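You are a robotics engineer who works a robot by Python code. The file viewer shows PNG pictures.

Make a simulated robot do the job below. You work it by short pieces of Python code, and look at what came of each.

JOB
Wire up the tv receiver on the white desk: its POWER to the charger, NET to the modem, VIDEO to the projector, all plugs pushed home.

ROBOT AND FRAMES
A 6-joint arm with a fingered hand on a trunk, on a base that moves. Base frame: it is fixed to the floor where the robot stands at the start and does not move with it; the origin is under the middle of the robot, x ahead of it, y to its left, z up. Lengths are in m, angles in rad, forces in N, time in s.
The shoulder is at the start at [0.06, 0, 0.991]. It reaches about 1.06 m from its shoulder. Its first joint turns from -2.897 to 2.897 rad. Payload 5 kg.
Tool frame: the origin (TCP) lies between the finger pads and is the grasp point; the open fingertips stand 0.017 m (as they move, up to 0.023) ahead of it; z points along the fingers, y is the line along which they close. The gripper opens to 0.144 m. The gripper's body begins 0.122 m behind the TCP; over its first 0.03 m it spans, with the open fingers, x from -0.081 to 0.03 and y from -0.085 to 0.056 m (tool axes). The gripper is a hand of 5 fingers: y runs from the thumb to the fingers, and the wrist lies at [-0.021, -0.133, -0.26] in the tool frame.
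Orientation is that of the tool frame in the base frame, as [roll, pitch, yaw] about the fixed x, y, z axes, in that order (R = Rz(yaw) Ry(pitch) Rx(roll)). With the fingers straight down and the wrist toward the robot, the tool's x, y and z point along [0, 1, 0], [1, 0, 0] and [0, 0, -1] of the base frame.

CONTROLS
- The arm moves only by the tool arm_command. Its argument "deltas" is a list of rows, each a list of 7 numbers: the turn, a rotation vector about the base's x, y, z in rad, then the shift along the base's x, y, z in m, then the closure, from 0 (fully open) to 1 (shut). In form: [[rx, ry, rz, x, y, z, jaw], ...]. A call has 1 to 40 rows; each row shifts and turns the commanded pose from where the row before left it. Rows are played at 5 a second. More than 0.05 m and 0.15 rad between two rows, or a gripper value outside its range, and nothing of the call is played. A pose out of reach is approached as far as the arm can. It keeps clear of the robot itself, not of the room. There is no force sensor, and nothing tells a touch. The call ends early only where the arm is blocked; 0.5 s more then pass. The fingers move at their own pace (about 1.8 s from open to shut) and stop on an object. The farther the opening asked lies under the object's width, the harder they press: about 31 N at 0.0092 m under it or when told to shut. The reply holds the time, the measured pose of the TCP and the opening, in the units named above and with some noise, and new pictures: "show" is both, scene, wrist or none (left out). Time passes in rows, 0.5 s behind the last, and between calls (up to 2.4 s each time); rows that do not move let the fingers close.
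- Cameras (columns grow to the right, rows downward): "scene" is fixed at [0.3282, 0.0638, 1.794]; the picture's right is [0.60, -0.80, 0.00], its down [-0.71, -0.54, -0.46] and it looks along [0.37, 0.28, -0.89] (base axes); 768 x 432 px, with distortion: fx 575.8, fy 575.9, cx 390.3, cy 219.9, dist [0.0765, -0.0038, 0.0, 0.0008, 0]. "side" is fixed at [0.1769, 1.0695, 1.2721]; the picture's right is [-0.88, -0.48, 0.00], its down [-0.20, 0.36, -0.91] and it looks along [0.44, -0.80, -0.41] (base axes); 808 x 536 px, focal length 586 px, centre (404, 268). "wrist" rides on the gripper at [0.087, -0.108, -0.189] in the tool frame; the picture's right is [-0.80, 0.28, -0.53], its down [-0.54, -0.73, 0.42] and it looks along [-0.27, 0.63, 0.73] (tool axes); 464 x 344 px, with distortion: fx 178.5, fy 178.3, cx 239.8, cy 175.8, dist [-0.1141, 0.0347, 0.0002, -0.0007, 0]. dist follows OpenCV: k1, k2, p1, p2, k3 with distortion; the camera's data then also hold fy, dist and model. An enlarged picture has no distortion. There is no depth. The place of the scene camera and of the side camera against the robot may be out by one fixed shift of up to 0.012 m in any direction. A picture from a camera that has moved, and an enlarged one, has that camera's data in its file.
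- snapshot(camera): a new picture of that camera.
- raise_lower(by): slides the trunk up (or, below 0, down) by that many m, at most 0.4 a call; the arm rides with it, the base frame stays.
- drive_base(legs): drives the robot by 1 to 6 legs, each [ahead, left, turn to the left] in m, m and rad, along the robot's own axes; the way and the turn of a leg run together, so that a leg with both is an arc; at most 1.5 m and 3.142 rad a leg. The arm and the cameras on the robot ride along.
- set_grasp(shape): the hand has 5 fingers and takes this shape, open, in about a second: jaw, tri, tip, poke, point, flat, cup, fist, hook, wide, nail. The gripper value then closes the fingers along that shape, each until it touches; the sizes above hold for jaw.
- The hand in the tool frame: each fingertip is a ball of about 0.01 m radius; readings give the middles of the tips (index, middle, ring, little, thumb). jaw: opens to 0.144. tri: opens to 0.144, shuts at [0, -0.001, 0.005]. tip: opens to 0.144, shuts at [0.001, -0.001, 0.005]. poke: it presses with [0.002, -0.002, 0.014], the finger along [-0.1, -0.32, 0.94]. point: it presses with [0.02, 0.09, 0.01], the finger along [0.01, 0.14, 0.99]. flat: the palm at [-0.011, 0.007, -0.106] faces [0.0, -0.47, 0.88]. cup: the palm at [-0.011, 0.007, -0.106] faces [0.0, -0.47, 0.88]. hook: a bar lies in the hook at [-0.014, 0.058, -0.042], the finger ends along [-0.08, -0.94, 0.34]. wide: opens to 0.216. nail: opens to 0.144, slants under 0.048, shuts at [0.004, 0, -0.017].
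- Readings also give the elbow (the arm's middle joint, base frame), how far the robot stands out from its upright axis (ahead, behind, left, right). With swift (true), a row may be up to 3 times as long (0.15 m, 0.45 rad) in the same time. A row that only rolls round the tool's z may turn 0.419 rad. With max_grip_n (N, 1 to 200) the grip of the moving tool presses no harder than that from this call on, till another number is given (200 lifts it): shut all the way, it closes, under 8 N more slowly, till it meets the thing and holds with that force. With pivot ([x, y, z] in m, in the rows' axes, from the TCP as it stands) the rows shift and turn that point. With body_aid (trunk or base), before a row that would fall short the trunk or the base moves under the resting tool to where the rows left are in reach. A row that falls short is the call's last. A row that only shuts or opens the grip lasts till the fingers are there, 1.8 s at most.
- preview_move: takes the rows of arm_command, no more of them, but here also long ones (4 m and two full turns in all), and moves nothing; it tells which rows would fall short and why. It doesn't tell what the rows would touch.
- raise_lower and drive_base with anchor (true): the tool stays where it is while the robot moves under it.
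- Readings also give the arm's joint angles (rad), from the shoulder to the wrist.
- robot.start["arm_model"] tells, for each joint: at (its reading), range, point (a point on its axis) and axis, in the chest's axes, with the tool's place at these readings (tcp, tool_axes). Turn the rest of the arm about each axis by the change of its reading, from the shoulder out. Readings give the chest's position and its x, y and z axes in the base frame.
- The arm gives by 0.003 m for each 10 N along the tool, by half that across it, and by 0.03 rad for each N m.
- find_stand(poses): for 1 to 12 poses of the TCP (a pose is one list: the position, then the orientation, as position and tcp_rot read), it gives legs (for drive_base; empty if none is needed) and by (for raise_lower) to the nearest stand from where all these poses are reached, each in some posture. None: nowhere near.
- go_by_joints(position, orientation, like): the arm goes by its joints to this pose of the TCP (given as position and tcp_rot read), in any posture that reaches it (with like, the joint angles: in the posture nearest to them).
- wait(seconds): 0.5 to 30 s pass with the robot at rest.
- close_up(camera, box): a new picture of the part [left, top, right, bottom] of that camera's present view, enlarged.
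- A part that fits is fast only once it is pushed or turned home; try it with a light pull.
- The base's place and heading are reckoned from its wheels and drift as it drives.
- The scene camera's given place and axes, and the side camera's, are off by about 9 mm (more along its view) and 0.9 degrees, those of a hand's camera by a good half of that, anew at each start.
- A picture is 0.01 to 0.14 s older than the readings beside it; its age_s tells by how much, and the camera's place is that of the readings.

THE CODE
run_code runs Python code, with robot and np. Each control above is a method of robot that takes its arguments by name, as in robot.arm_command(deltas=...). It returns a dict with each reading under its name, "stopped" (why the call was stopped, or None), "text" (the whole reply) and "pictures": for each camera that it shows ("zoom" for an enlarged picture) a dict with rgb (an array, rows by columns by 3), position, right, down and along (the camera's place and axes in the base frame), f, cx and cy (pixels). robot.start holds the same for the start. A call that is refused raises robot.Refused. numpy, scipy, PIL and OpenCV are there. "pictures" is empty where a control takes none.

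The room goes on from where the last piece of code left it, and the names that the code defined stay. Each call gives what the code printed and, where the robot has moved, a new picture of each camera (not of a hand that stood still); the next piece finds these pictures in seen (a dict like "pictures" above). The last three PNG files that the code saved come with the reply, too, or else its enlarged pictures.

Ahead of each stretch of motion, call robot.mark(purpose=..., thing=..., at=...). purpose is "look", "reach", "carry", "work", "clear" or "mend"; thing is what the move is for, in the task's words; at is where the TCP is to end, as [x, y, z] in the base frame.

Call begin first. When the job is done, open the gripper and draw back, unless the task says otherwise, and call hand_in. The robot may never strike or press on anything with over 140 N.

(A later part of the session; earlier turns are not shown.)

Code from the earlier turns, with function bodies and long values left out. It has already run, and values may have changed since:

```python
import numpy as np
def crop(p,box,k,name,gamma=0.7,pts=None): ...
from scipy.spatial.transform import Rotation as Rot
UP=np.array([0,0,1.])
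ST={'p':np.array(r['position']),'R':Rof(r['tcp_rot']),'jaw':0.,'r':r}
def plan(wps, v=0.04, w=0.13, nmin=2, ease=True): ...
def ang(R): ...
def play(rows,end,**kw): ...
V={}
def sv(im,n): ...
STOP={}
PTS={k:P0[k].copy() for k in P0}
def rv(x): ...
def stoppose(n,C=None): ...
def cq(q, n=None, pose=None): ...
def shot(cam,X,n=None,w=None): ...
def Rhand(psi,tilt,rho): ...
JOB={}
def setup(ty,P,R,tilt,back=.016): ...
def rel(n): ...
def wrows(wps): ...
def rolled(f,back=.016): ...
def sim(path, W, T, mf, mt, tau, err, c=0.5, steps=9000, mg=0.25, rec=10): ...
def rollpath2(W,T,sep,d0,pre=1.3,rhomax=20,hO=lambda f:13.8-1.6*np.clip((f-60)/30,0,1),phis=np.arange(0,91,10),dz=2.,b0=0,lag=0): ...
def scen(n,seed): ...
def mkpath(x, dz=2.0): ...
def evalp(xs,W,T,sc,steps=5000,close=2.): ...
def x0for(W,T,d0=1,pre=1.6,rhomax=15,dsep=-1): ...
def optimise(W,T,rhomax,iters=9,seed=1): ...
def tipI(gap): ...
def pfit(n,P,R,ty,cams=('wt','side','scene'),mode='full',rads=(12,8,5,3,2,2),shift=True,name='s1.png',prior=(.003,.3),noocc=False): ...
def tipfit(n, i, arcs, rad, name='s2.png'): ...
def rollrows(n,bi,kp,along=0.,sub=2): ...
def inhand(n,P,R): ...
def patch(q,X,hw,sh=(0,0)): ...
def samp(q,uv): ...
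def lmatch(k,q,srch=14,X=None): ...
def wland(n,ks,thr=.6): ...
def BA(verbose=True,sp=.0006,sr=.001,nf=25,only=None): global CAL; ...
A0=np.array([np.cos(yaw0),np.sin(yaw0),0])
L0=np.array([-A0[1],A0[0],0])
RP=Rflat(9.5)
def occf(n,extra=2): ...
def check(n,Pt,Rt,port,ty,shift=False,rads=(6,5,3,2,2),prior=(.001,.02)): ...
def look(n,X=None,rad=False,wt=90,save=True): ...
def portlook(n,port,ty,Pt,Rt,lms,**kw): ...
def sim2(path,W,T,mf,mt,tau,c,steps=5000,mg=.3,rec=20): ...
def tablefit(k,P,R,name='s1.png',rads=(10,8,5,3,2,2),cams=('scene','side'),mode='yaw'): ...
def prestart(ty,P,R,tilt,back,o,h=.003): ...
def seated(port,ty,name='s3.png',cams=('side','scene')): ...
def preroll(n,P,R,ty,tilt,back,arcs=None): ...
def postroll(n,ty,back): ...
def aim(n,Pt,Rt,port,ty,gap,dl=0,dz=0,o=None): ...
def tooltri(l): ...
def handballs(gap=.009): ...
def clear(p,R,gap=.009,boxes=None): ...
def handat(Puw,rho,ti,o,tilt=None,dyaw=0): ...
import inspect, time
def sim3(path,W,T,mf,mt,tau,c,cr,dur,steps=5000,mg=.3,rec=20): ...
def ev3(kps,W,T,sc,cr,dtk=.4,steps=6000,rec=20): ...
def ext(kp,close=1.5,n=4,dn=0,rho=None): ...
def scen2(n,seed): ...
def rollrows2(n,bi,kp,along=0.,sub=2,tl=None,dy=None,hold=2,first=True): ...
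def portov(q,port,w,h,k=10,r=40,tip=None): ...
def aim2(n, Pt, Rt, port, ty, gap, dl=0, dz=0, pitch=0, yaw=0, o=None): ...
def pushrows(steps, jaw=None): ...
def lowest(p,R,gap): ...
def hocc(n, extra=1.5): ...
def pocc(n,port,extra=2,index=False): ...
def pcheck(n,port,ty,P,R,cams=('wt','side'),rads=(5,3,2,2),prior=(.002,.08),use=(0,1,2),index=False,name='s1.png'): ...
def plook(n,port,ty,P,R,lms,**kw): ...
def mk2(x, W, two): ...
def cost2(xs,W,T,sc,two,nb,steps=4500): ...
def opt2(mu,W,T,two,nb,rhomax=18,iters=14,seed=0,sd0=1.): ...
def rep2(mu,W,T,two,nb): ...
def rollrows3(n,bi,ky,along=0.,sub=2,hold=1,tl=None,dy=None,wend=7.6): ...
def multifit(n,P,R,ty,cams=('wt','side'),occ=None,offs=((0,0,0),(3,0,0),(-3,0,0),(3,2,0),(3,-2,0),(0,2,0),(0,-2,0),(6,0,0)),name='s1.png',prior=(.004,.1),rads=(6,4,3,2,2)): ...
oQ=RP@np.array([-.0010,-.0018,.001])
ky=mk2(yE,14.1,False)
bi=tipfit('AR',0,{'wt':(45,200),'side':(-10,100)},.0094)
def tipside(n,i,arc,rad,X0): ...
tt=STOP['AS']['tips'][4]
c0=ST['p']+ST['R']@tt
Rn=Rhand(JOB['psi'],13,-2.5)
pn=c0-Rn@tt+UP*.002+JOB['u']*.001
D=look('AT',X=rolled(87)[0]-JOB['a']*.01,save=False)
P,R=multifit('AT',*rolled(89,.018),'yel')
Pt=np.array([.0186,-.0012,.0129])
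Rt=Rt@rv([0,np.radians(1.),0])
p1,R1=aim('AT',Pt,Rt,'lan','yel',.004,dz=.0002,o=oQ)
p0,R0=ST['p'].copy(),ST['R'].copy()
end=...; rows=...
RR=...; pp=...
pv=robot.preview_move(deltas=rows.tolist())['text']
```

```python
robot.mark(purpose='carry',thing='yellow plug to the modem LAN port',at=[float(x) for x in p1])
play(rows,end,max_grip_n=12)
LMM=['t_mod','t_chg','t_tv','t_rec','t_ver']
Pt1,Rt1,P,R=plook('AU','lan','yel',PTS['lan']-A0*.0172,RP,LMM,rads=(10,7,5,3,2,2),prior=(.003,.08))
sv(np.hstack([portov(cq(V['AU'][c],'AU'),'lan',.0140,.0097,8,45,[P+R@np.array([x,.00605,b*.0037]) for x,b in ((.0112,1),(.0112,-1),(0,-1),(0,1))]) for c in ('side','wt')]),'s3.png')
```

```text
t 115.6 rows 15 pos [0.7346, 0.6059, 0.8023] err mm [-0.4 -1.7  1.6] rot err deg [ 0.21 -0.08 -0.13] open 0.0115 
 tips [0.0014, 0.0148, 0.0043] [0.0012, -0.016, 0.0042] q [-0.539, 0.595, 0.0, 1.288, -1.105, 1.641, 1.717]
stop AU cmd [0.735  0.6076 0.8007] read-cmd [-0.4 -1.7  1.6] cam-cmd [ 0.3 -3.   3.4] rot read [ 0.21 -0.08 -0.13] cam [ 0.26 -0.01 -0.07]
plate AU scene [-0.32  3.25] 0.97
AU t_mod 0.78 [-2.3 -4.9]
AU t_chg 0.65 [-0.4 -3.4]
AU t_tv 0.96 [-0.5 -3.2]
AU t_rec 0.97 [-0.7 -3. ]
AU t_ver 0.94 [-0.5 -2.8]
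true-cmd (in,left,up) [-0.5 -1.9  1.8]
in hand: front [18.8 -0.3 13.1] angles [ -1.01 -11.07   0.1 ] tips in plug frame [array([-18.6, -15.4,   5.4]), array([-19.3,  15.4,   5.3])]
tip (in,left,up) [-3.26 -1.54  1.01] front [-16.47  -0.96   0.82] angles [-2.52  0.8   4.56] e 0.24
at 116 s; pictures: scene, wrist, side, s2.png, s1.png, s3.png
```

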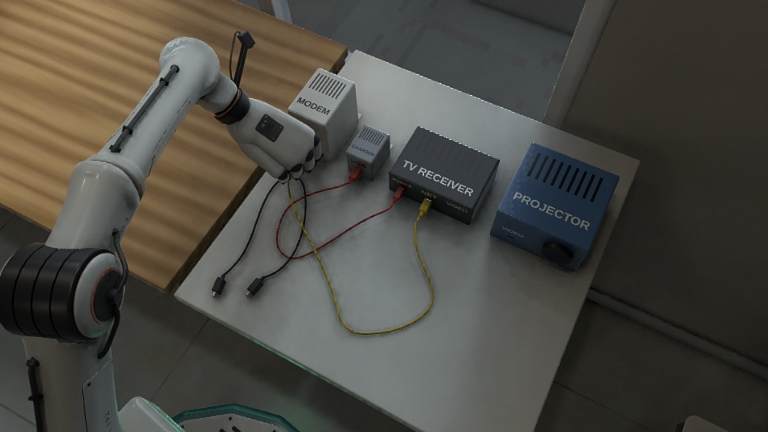

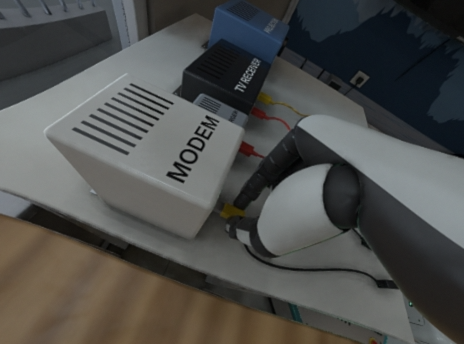

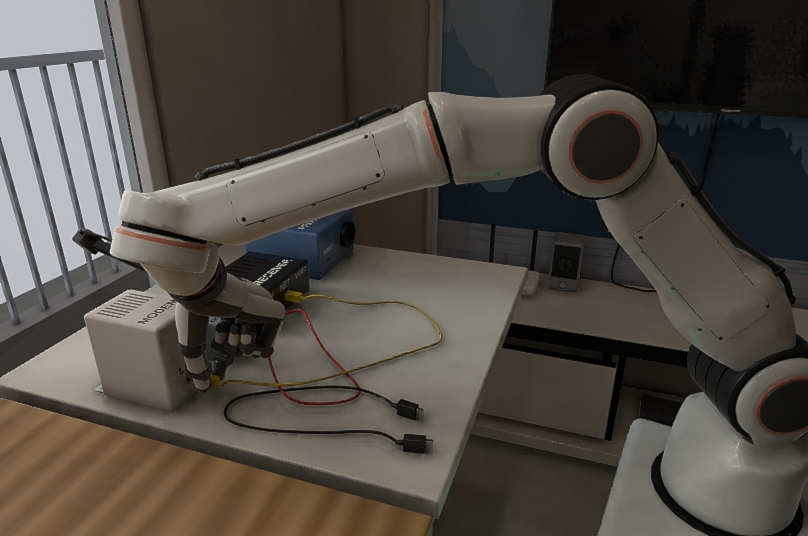

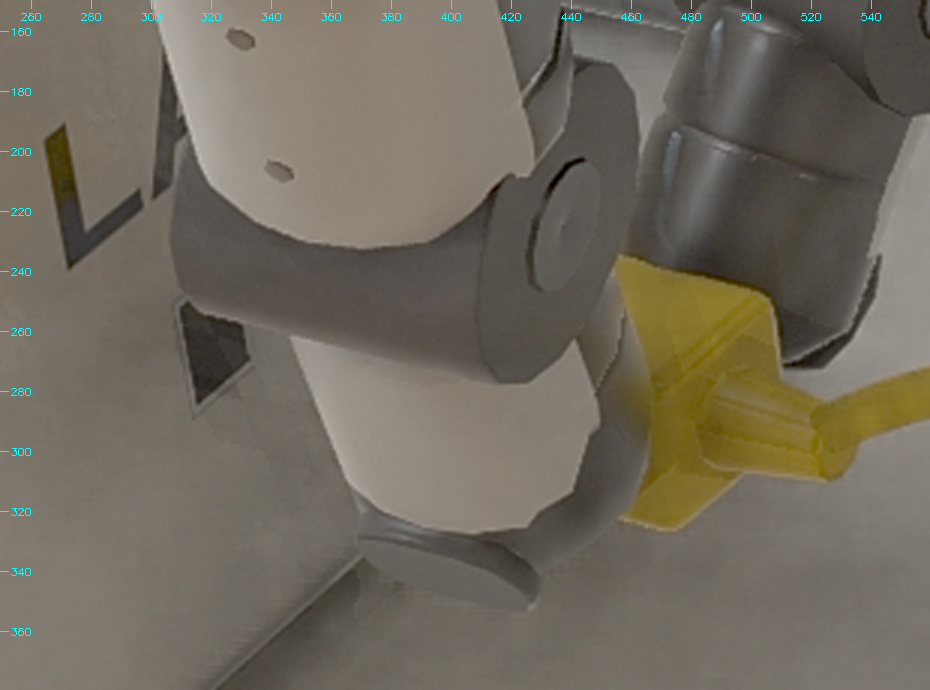

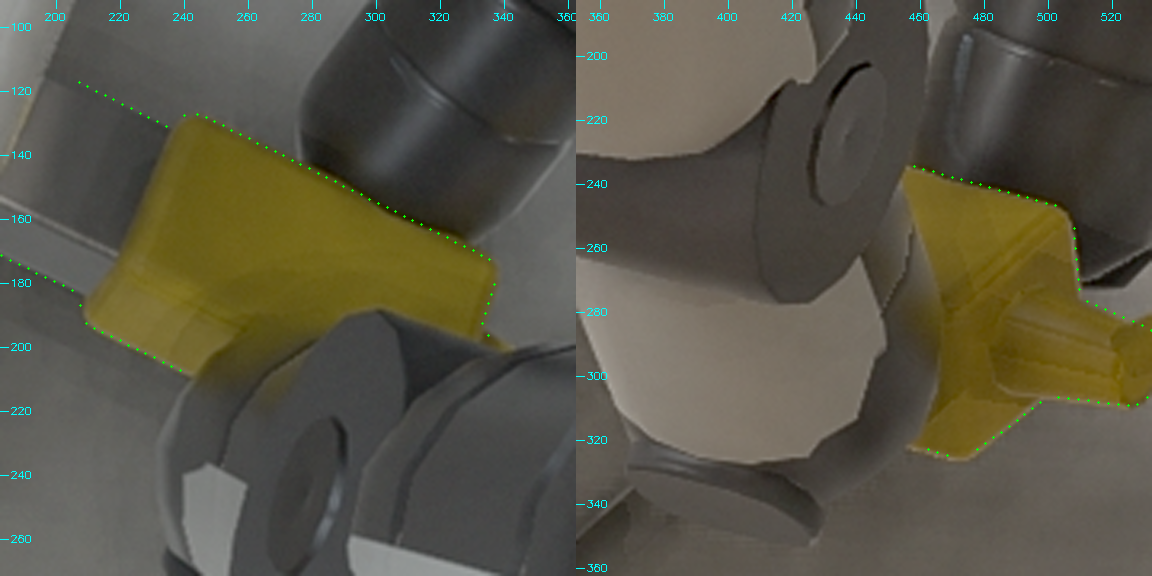

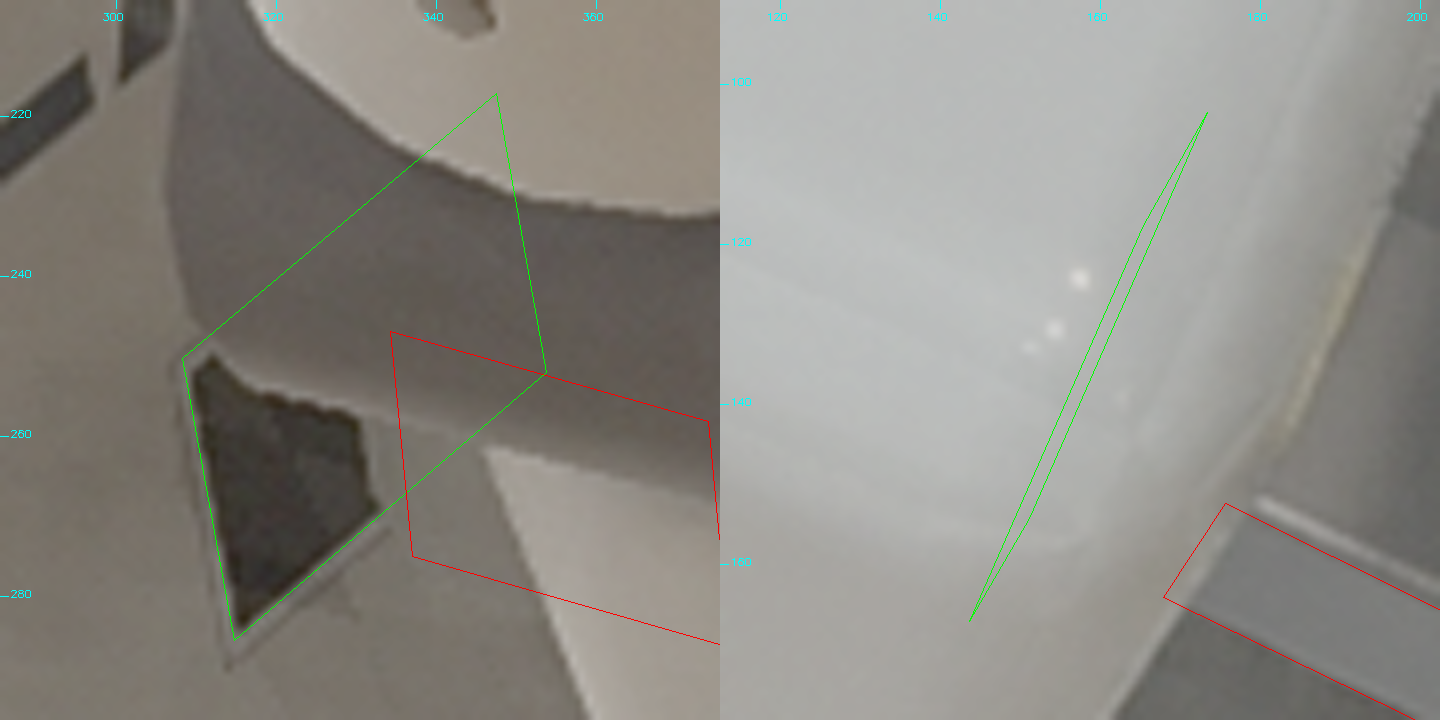

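```python
Rt1b=Rt1@rv([-np.radians(1.),0,0])
w_=[(*aim2('AU',Pt1,Rt1b,'lan','yel',g_,dl=dl,dz=0,pitch=0,yaw=y),None) for g_,y,dl in ((.0025,0,0),(.001,0,0),(-.001,0,0),(-.0035,-.7,-.0003),(-.0062,-1.5,-.0007),(-.008,-2.3,-.0012))]
rows,end=wrows(w_);print((rows*[57.3,57.3,57.3,1e3,1e3,1e3,1]).round(2))
robot.mark(purpose='work',thing='yellow plug into LAN',at=[float(x) for x in end[0]])
play(rows,end,max_grip_n=14)
Pt2,Rt2,P,R=plook('AV','lan','yel',PTS['lan']-A0*.0065,RP,LMM,rads=(10,7,5,3,2,2),prior=(.003,.08))
```

```text
[[-3.64  0.29  2.49  0.8   0.74 -0.47  1.  ]
 [ 0.    0.    0.    1.48  0.25  0.    1.  ]
 [ 0.    0.    0.    1.97  0.33  0.    1.  ]
 [-0.   -0.   -0.7   2.44  0.53  0.    1.  ]
 [-0.   -0.   -0.8   2.65  0.52  0.    1.  ]
 [-0.   -0.   -0.8   1.78  0.28  0.    1.  ]]
t 117.3 rows 6 pos [0.7452, 0.6082, 0.8006] err mm [-0.9 -2.1  0.4] rot err deg [-0.01 -0.03 -0.06] open 0.0113 
 tips [0.0008, 0.0141, 0.0048] [0.0001, -0.015, 0.0041] q [-0.555, 0.663, 0.0, 1.199, -1.189, 1.726, 1.667]
stop AV cmd [0.7461 0.6103 0.8002] read-cmd [-0.9 -2.1  0.4] cam-cmd [-2.1 -3.2  2.1] rot read [-0.01 -0.03 -0.06] cam [ 0.05 -0.03 -0.09]
plate AV scene [ 2.1  -1.65] 0.97
AV t_mod 0.81 [4.4 3.8]
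AV t_chg 0.24 [  9.  -10.1]
AV t_tv 0.94 [2.3 2. ]
AV t_rec 0.96 [1.8 1.9]
AV t_ver 0.93 [1.7 1.9]
true-cmd (in,left,up) [-1.6 -2.   1.4]
in hand: front [18.2 -2.  12.3] angles [  2.67 -10.84  -0.48] tips in plug frame [array([-19.2, -15.3,   3.8]), array([-18.7,  13.8,   4.9])]
tip (in,left,up) [6.16 1.19 0.38] front [-7.06  0.88  0.32] angles [ 1.33  0.26 -0.54] e 0.18
at 117 s; pictures: scene, wrist, side, s2.png, s1.png
```

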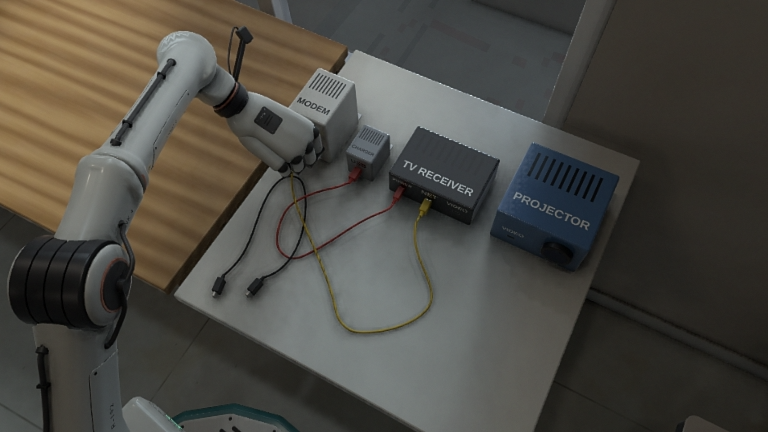

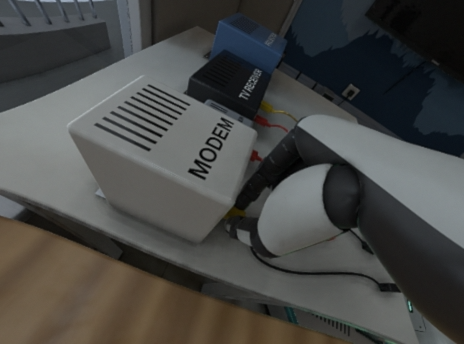

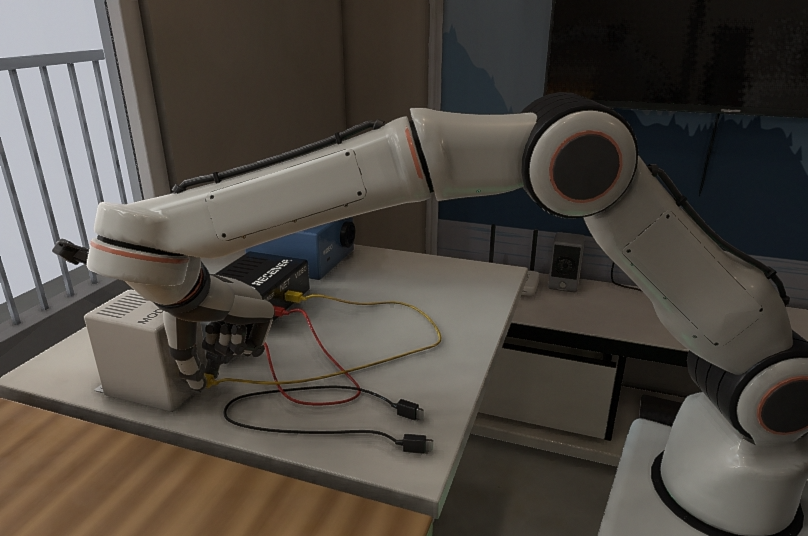

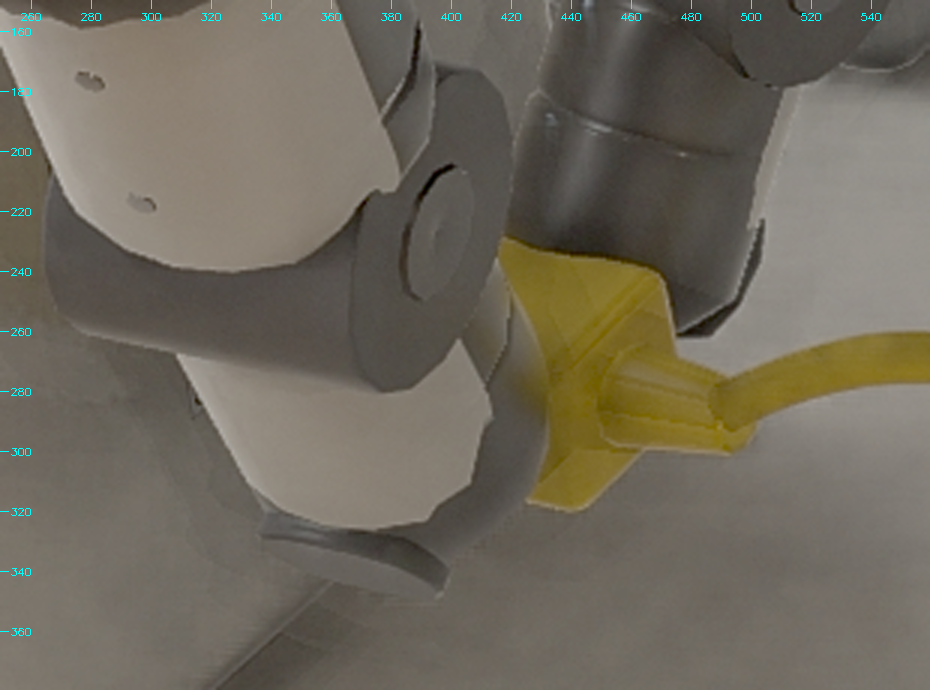

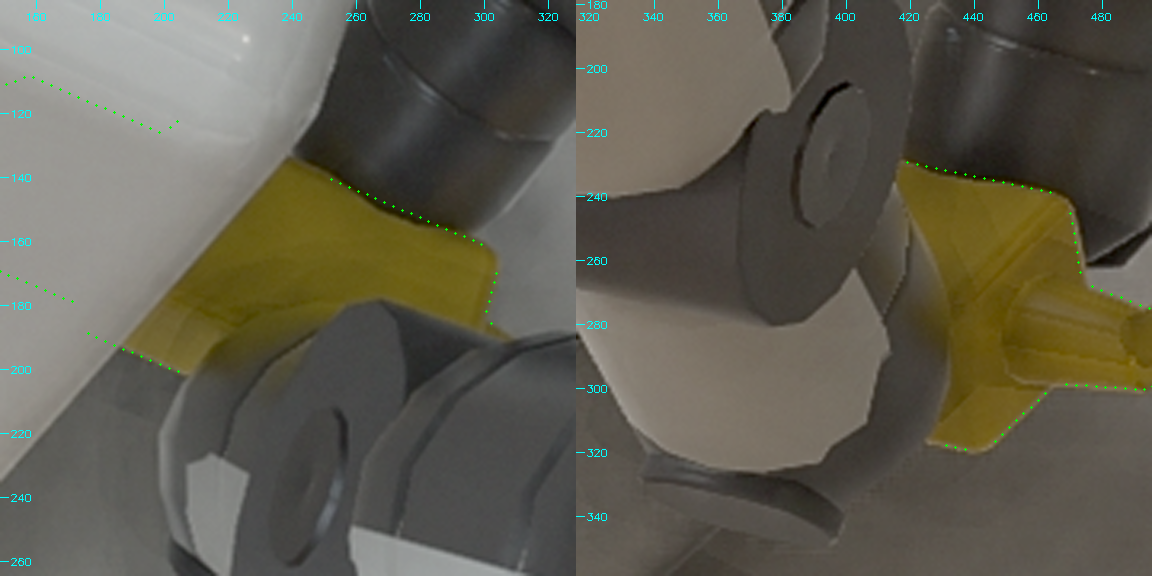

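```python
src=inspect.getsource(pocc).replace("for c in (hi[2]-3,hi[2])])","for c in (hi[2]-3,hi[2])+((lo[2],) if RP[:,0]@(campose('wrist',n)[0]-PTS[port])>0 else ())])");exec(src)
LMM=['t_mod','t_tv','t_rec','t_ver']
rows,end=pushrows([(1.8,0,0,-1,0),(4,0,0,-1.6,0),(5.6,0,0,-2,0)],1.)
robot.mark(purpose='work',thing='yellow plug: press home in LAN',at=[float(x) for x in end[0]+A0*.007])
play(rows,end,max_grip_n=200)
Pt3,Rt3,P,R=plook('AW','lan','yel',PTS['lan']-A0*.002+L0*.0005,RP,LMM,rads=(8,5,3,2,2),prior=(.003,.04),use=(0,2))
```

```text
t 118.4 rows 3 pos [0.7506, 0.6099, 0.8013] err mm [-1.  -1.4  1.1] rot err deg [-0.02  0.09 -0.12] open 0.0098 
 tips [0.0008, 0.0141, 0.0048] [-0.0007, -0.0129, 0.0033] q [-0.552, 0.7, 0.0, 1.14, -1.203, 1.782, 1.649]
stop AW cmd [0.7516 0.6113 0.8002] read-cmd [-1.  -1.4  1.1] cam-cmd [-2.6 -2.5  2.2] rot read [-0.02  0.09 -0.12] cam [ 0.13  0.21 -0.2 ]
plate AW scene [3.11 1.7 ] 0.97
AW t_mod 0.8 [-2.9  4.4]
AW t_tv 0.94 [-0.7  2.2]
AW t_rec 0.96 [-0.7  2. ]
AW t_ver 0.93 [-0.6  2.1]
true-cmd (in,left,up) [-2.7 -2.   1.6]
in hand: front [16.3 -2.6 12.6] angles [  7.25 -12.39   8.49] tips in plug frame [array([-18.8, -13.9,   6.1]), array([-17.2,  13.1,   3.8])]
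tip (in,left,up) [ 8.8   1.69 -0.64] front [-4.4   0.84 -0.29] angles [ 3.7  -1.54  7.88] e 0.27
at 118 s; pictures: scene, wrist, side, s2.png, s1.png
```

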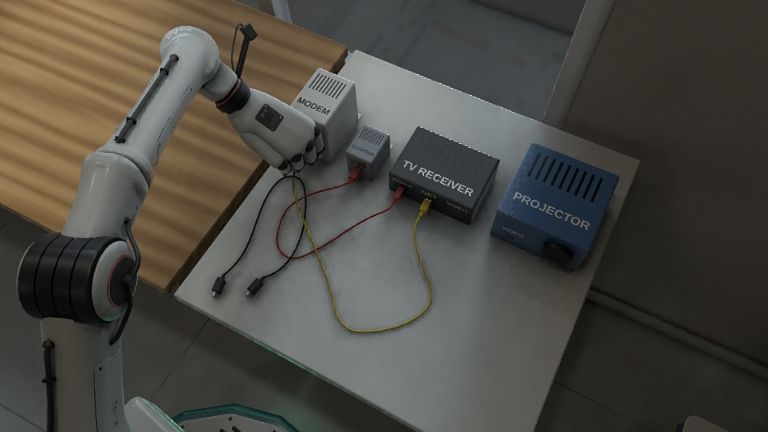

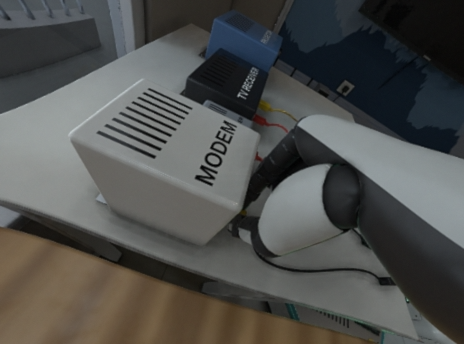

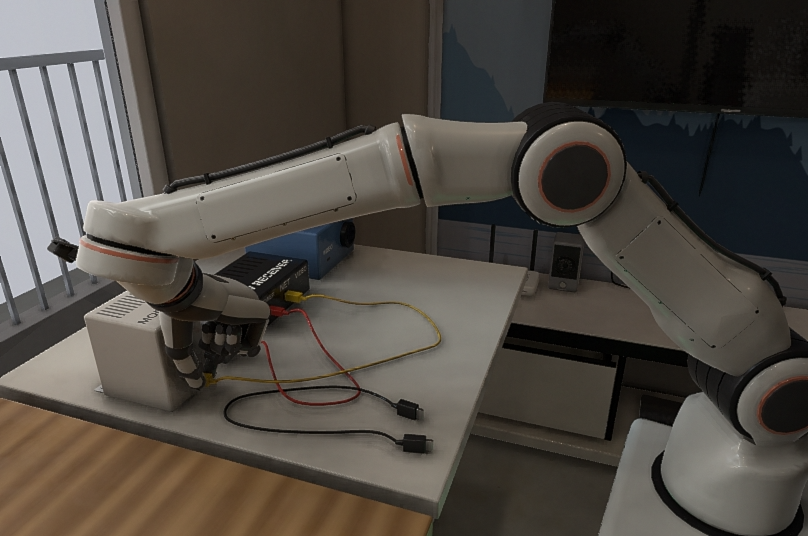

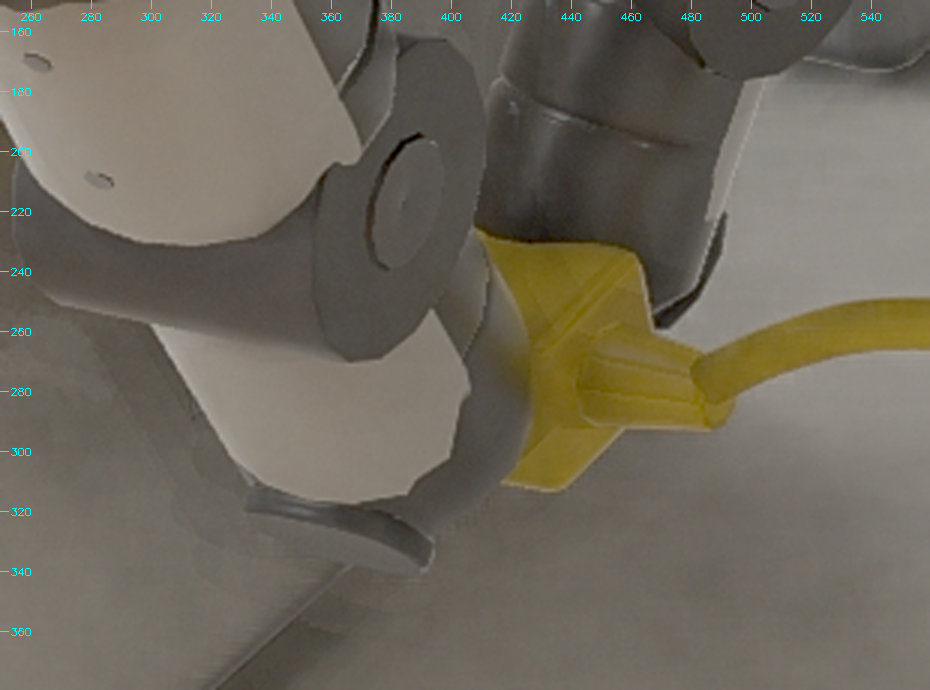

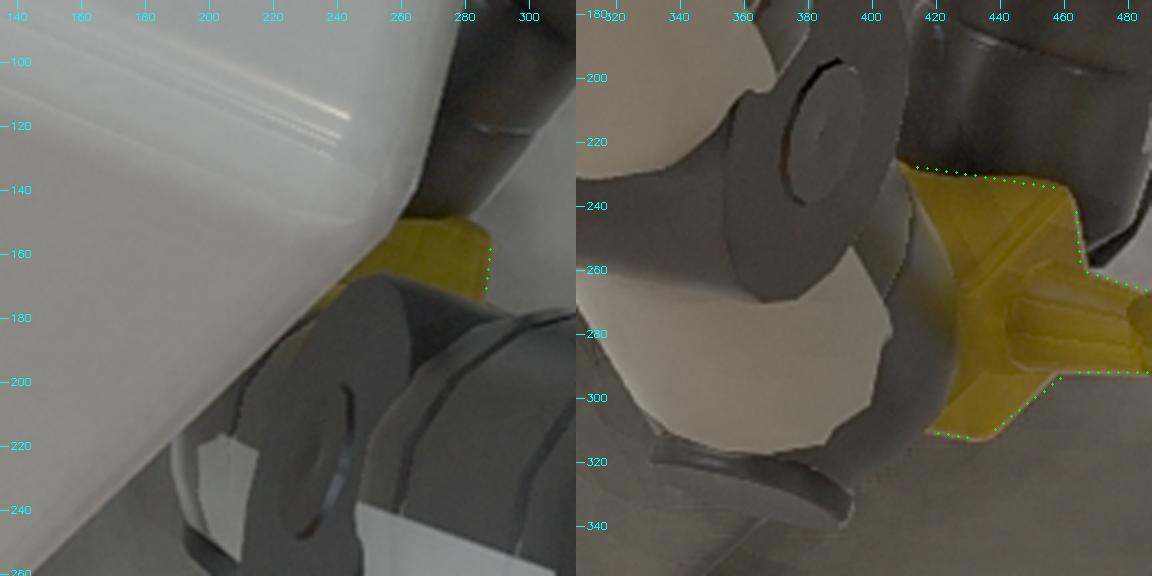

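```python
def pushrows(steps,jaw=None):
    # steps: cumulative (in,left,up mm, yaw, tilt[, roll] deg) from the present command, turning about the pinch
    p0,R0=ST['p'].copy(),ST['R'].copy();c=np.array([.001,0,.005]);w=[]
    for s in steps:
        a,l,u,y,t=s[:5];ro=s[5] if len(s)>5 else 0
        R=rv(UP*np.radians(y))@rv(-L0*np.radians(t))@rv(A0*np.radians(ro))@R0;w.append((p0+R0@c-R@c+RP@np.array([a,l,u])*1e-3,R,jaw))
    return wrows(w)
rows,end=pushrows([(.8,.2,-.5,-3,0,-1.5),(3,.2,-.8,-4.5,.5,-2),(5.3,.2,-.9,-5.5,1,-2),(7,.2,-1,-6.5,1.3,-2)],1.)
play(rows,end,max_grip_n=200)
Pt3,Rt3,P,R=plook('AX','lan','yel',PTS['lan']-A0*.0008+L0*.0005,RP,LMM,rads=(8,5,3,2,2),prior=(.003,.03),use=(0,2))
```

```text
t 119.5 rows 4 pos [0.7544, 0.6102, 0.8015] err mm [-4.  -2.8  2.3] rot err deg [-0.06  0.29 -0.08] open 0.0095 
 tips [0.0008, 0.0141, 0.0048] [-0.0015, -0.0139, 0.0028] q [-0.565, 0.782, 0.0, 1.021, -1.286, 1.93, 1.663]
stop AX cmd [0.7584 0.613  0.7992] read-cmd [-4.  -2.8  2.3] cam-cmd [-5.  -2.8  2.5] rot read [-0.06  0.29 -0.08] cam [ 0.05  0.32 -0.01]
plate AX scene [ 2.64 -2.41] 0.97
AX t_mod 0.81 [2.  2.9]
AX t_tv 0.94 [0.4 1.1]
AX t_rec 0.96 [-0.2  0.9]
AX t_ver 0.93 [-0.2  0.9]
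true-cmd (in,left,up) [-4.8 -1.3  2. ]
in hand: front [16.2 -3.3 12.4] angles [ 10.74 -11.24   8.04] tips in plug frame [array([-19.4, -13.5,   5.8]), array([-16.9,  14.5,   4.4])]
tip (in,left,up) [13.82  0.57 -0.37] front [ 0.59  0.4  -0.45] angles [0.74 0.35 4.55] e 0.44
at 119 s; pictures: scene, wrist, side, s2.png, s1.png
```

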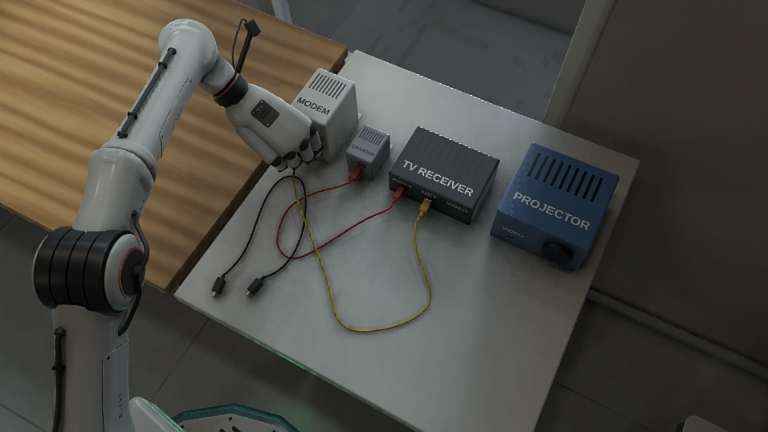

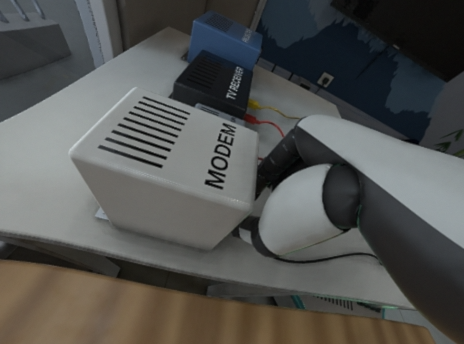

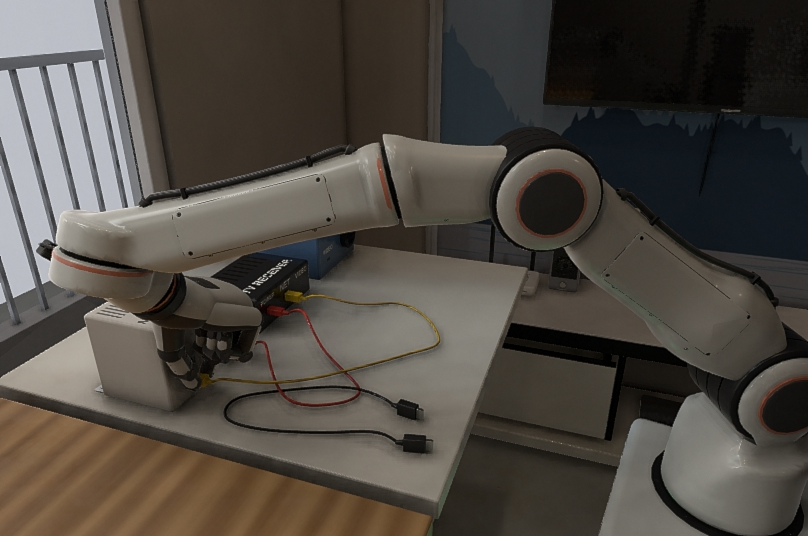

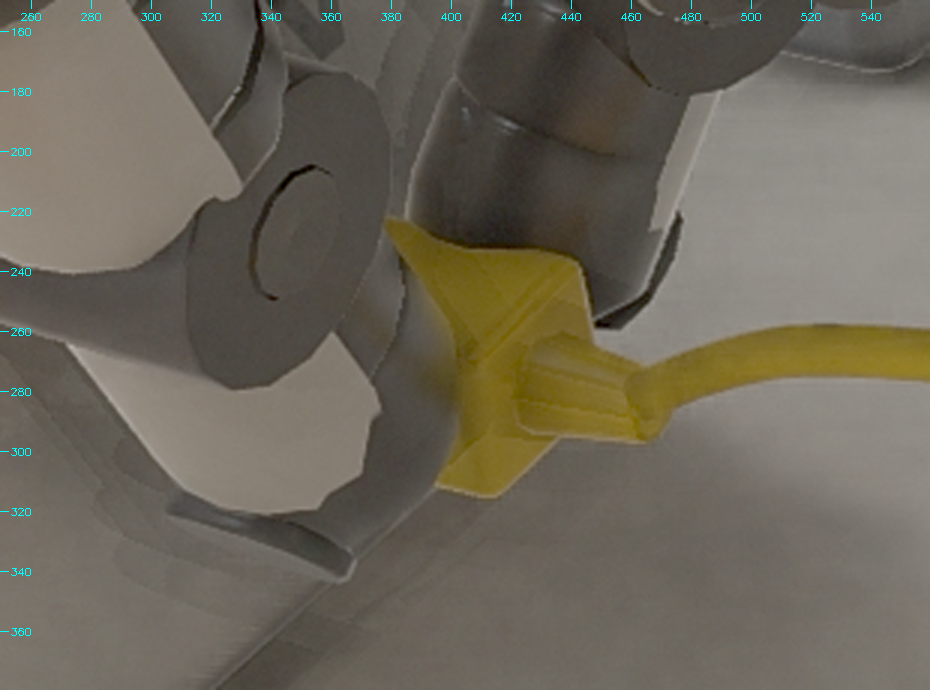

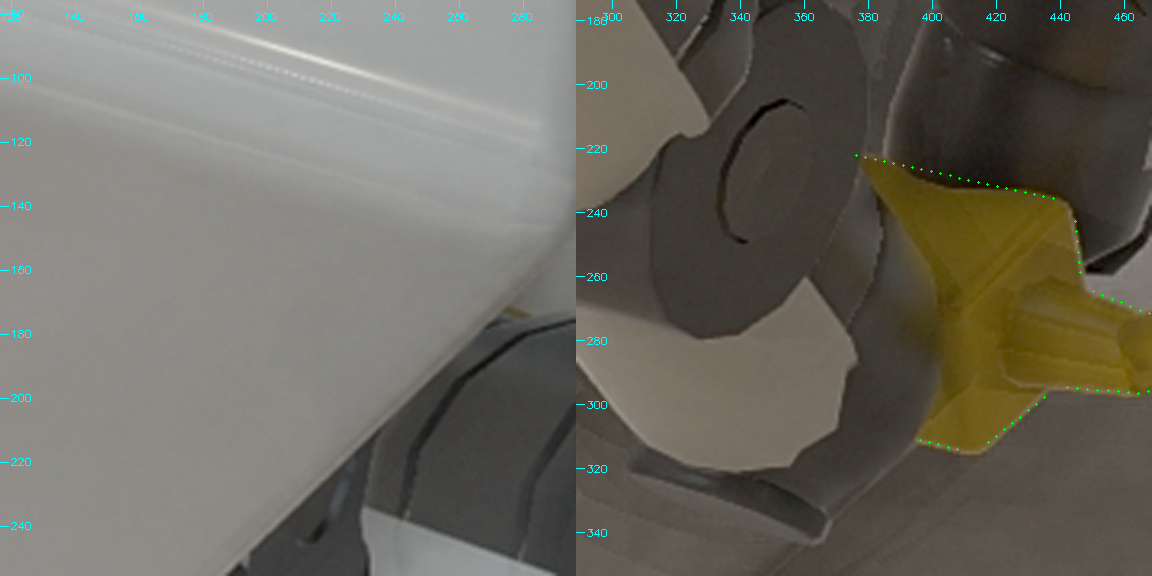

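```python
p,Rh=stoppose('AX');print(clear(p,Rh,.008),ang(Rh),(RP.T@(p-PTS['lan'])*1e3).round(1))
q=shot('side',PTS['lan']+UP*.05,None,200);sv(crop(q,[100,0,708,536],2,None,.5),'s1.png')
q=shot('scene',PTS['lan']+UP*.06);sv(crop(q,[0,0,768,432],1.6,None,.6),'s2.png')
seated('net','yel',name='s3.png')
```

```text
[(np.float64(1.1), 'thumbIP', 'mod'), (np.float64(2.4), 'thumb', 'mod'), (np.float64(5.1), 'thumb3', 'mod')] [ 0.   12.05  1.44] [-18.    0.5   8.4]
net body front against port (in,left,up) mm [-1.32 -0.02 -0.41] angles [ 1.25  1.77 -5.78] 0.24
at 119 s; pictures: s1.png, s2.png, s3.png
```

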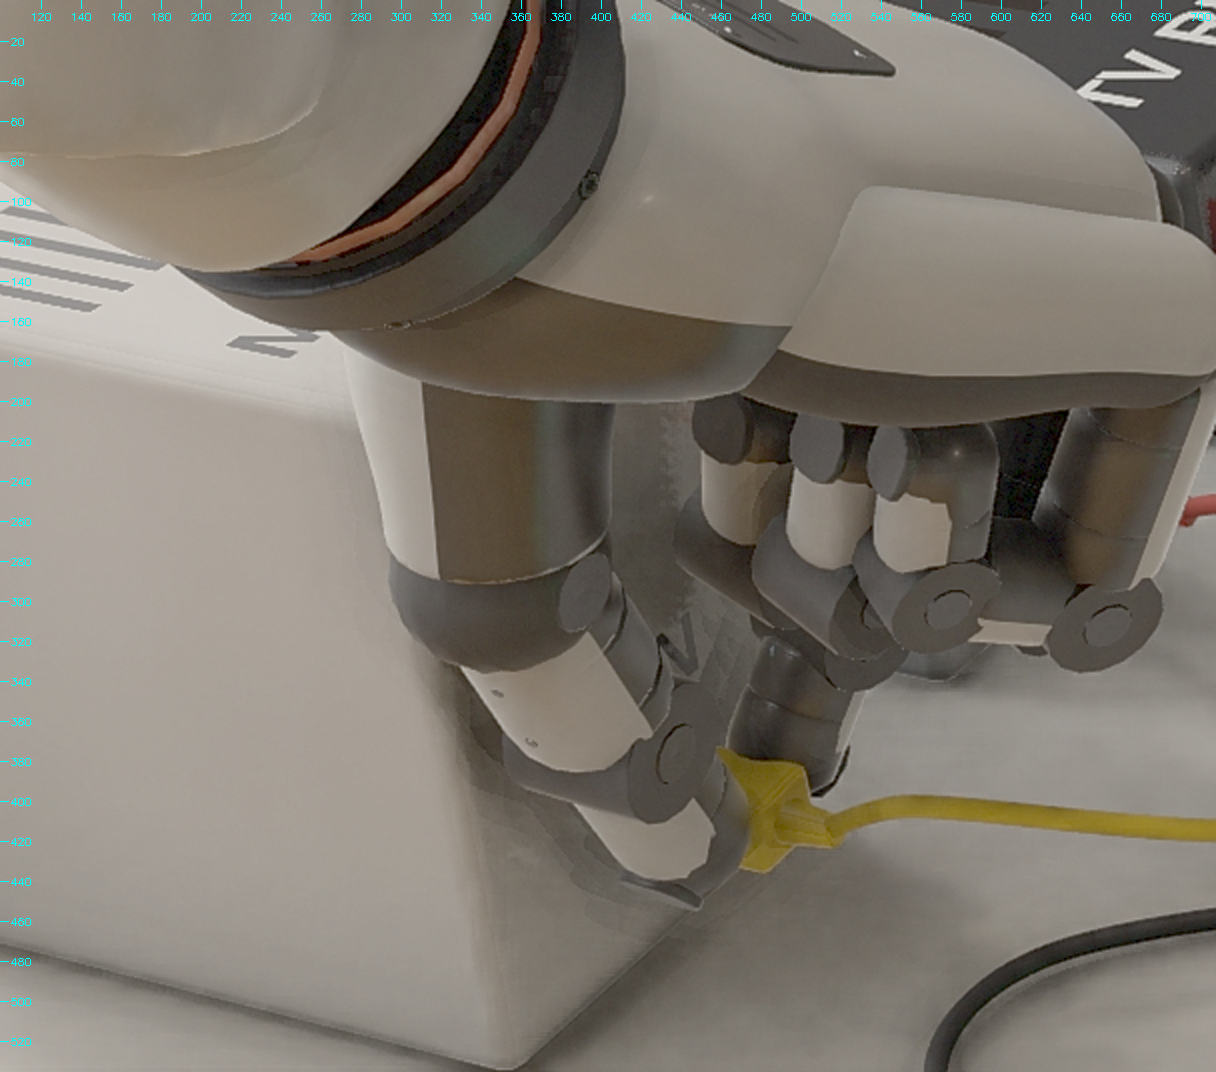

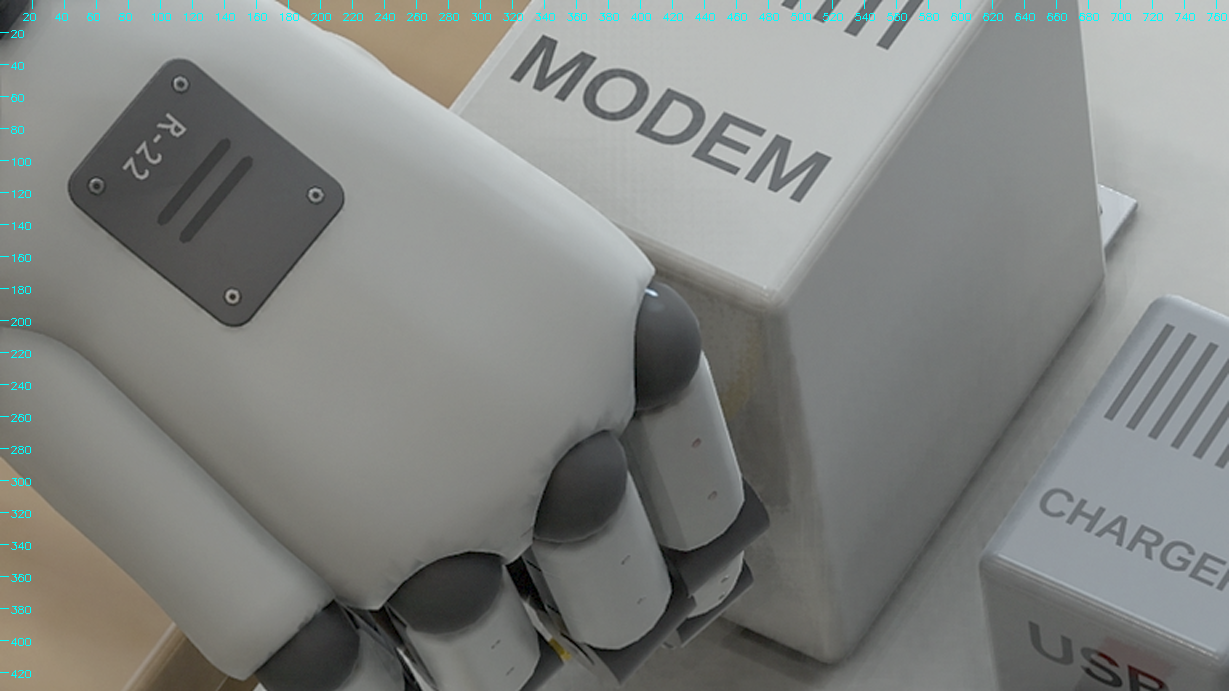

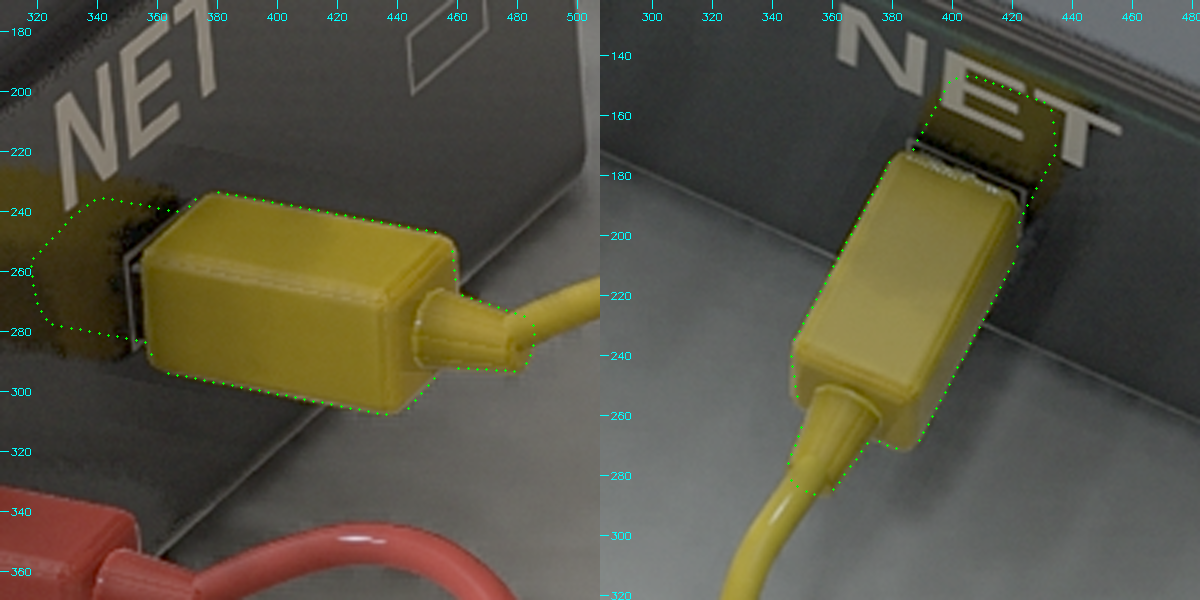

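```python
def sidecmp(ns,box=[370,200,520,330],name='s3.png',k=4):
    sv(np.hstack([crop(cq(V[n]['side']),box,k,None,.5) for n in ns]),name)
rows,end=pushrows([(1,0,-.2,-.8,.3),(1.9,0,-.4,-1.5,.6)],1.)
play(rows,end,max_grip_n=200)
Pt3,Rt3,P,R=plook('AY','lan','yel',P,R,LMM,rads=(4,3,2,2),prior=(.001,.02),use=(0,2))
sidecmp(['AX','AY'],k=6)
```

```text
t 120.2 rows 2 pos [0.7535, 0.6112, 0.8017] err mm [-6.7 -2.2  3. ] rot err deg [0.13 0.37 0.16] open 0.0094 
 tips [0.0008, 0.0141, 0.0048] [-0.0037, -0.0134, 0.0025] q [-0.565, 0.792, 0.0, 1.004, -1.292, 1.95, 1.674]
stop AY cmd [0.7602 0.6134 0.7987] read-cmd [-6.7 -2.2  3. ] cam-cmd [-5.5 -3.3  3.7] rot read [0.13 0.37 0.16] cam [ 0.04  0.34 -0.02]
plate AY scene [-0.2   1.79] 0.97
AY t_mod 0.81 [-0.6 -4.3]
AY t_tv 0.94 [ 0.9 -2.5]
AY t_rec 0.96 [ 0.8 -2.4]
AY t_ver 0.93 [ 1.  -2.2]
true-cmd (in,left,up) [-5.9 -1.1  2.4]
in hand: front [15.4 -3.4 12.5] angles [ 12.41 -11.85   8.46] tips in plug frame [array([-19.2, -13.2,   5.9]), array([-18.2,  14.7,   4.2])]
tip (in,left,up) [13.96  0.61 -0.47] front [ 0.73  0.4  -0.53] angles [0.91 0.28 4.65] e 0.48
at 120 s; pictures: scene, wrist, side, s2.png, s1.png, s3.png
```

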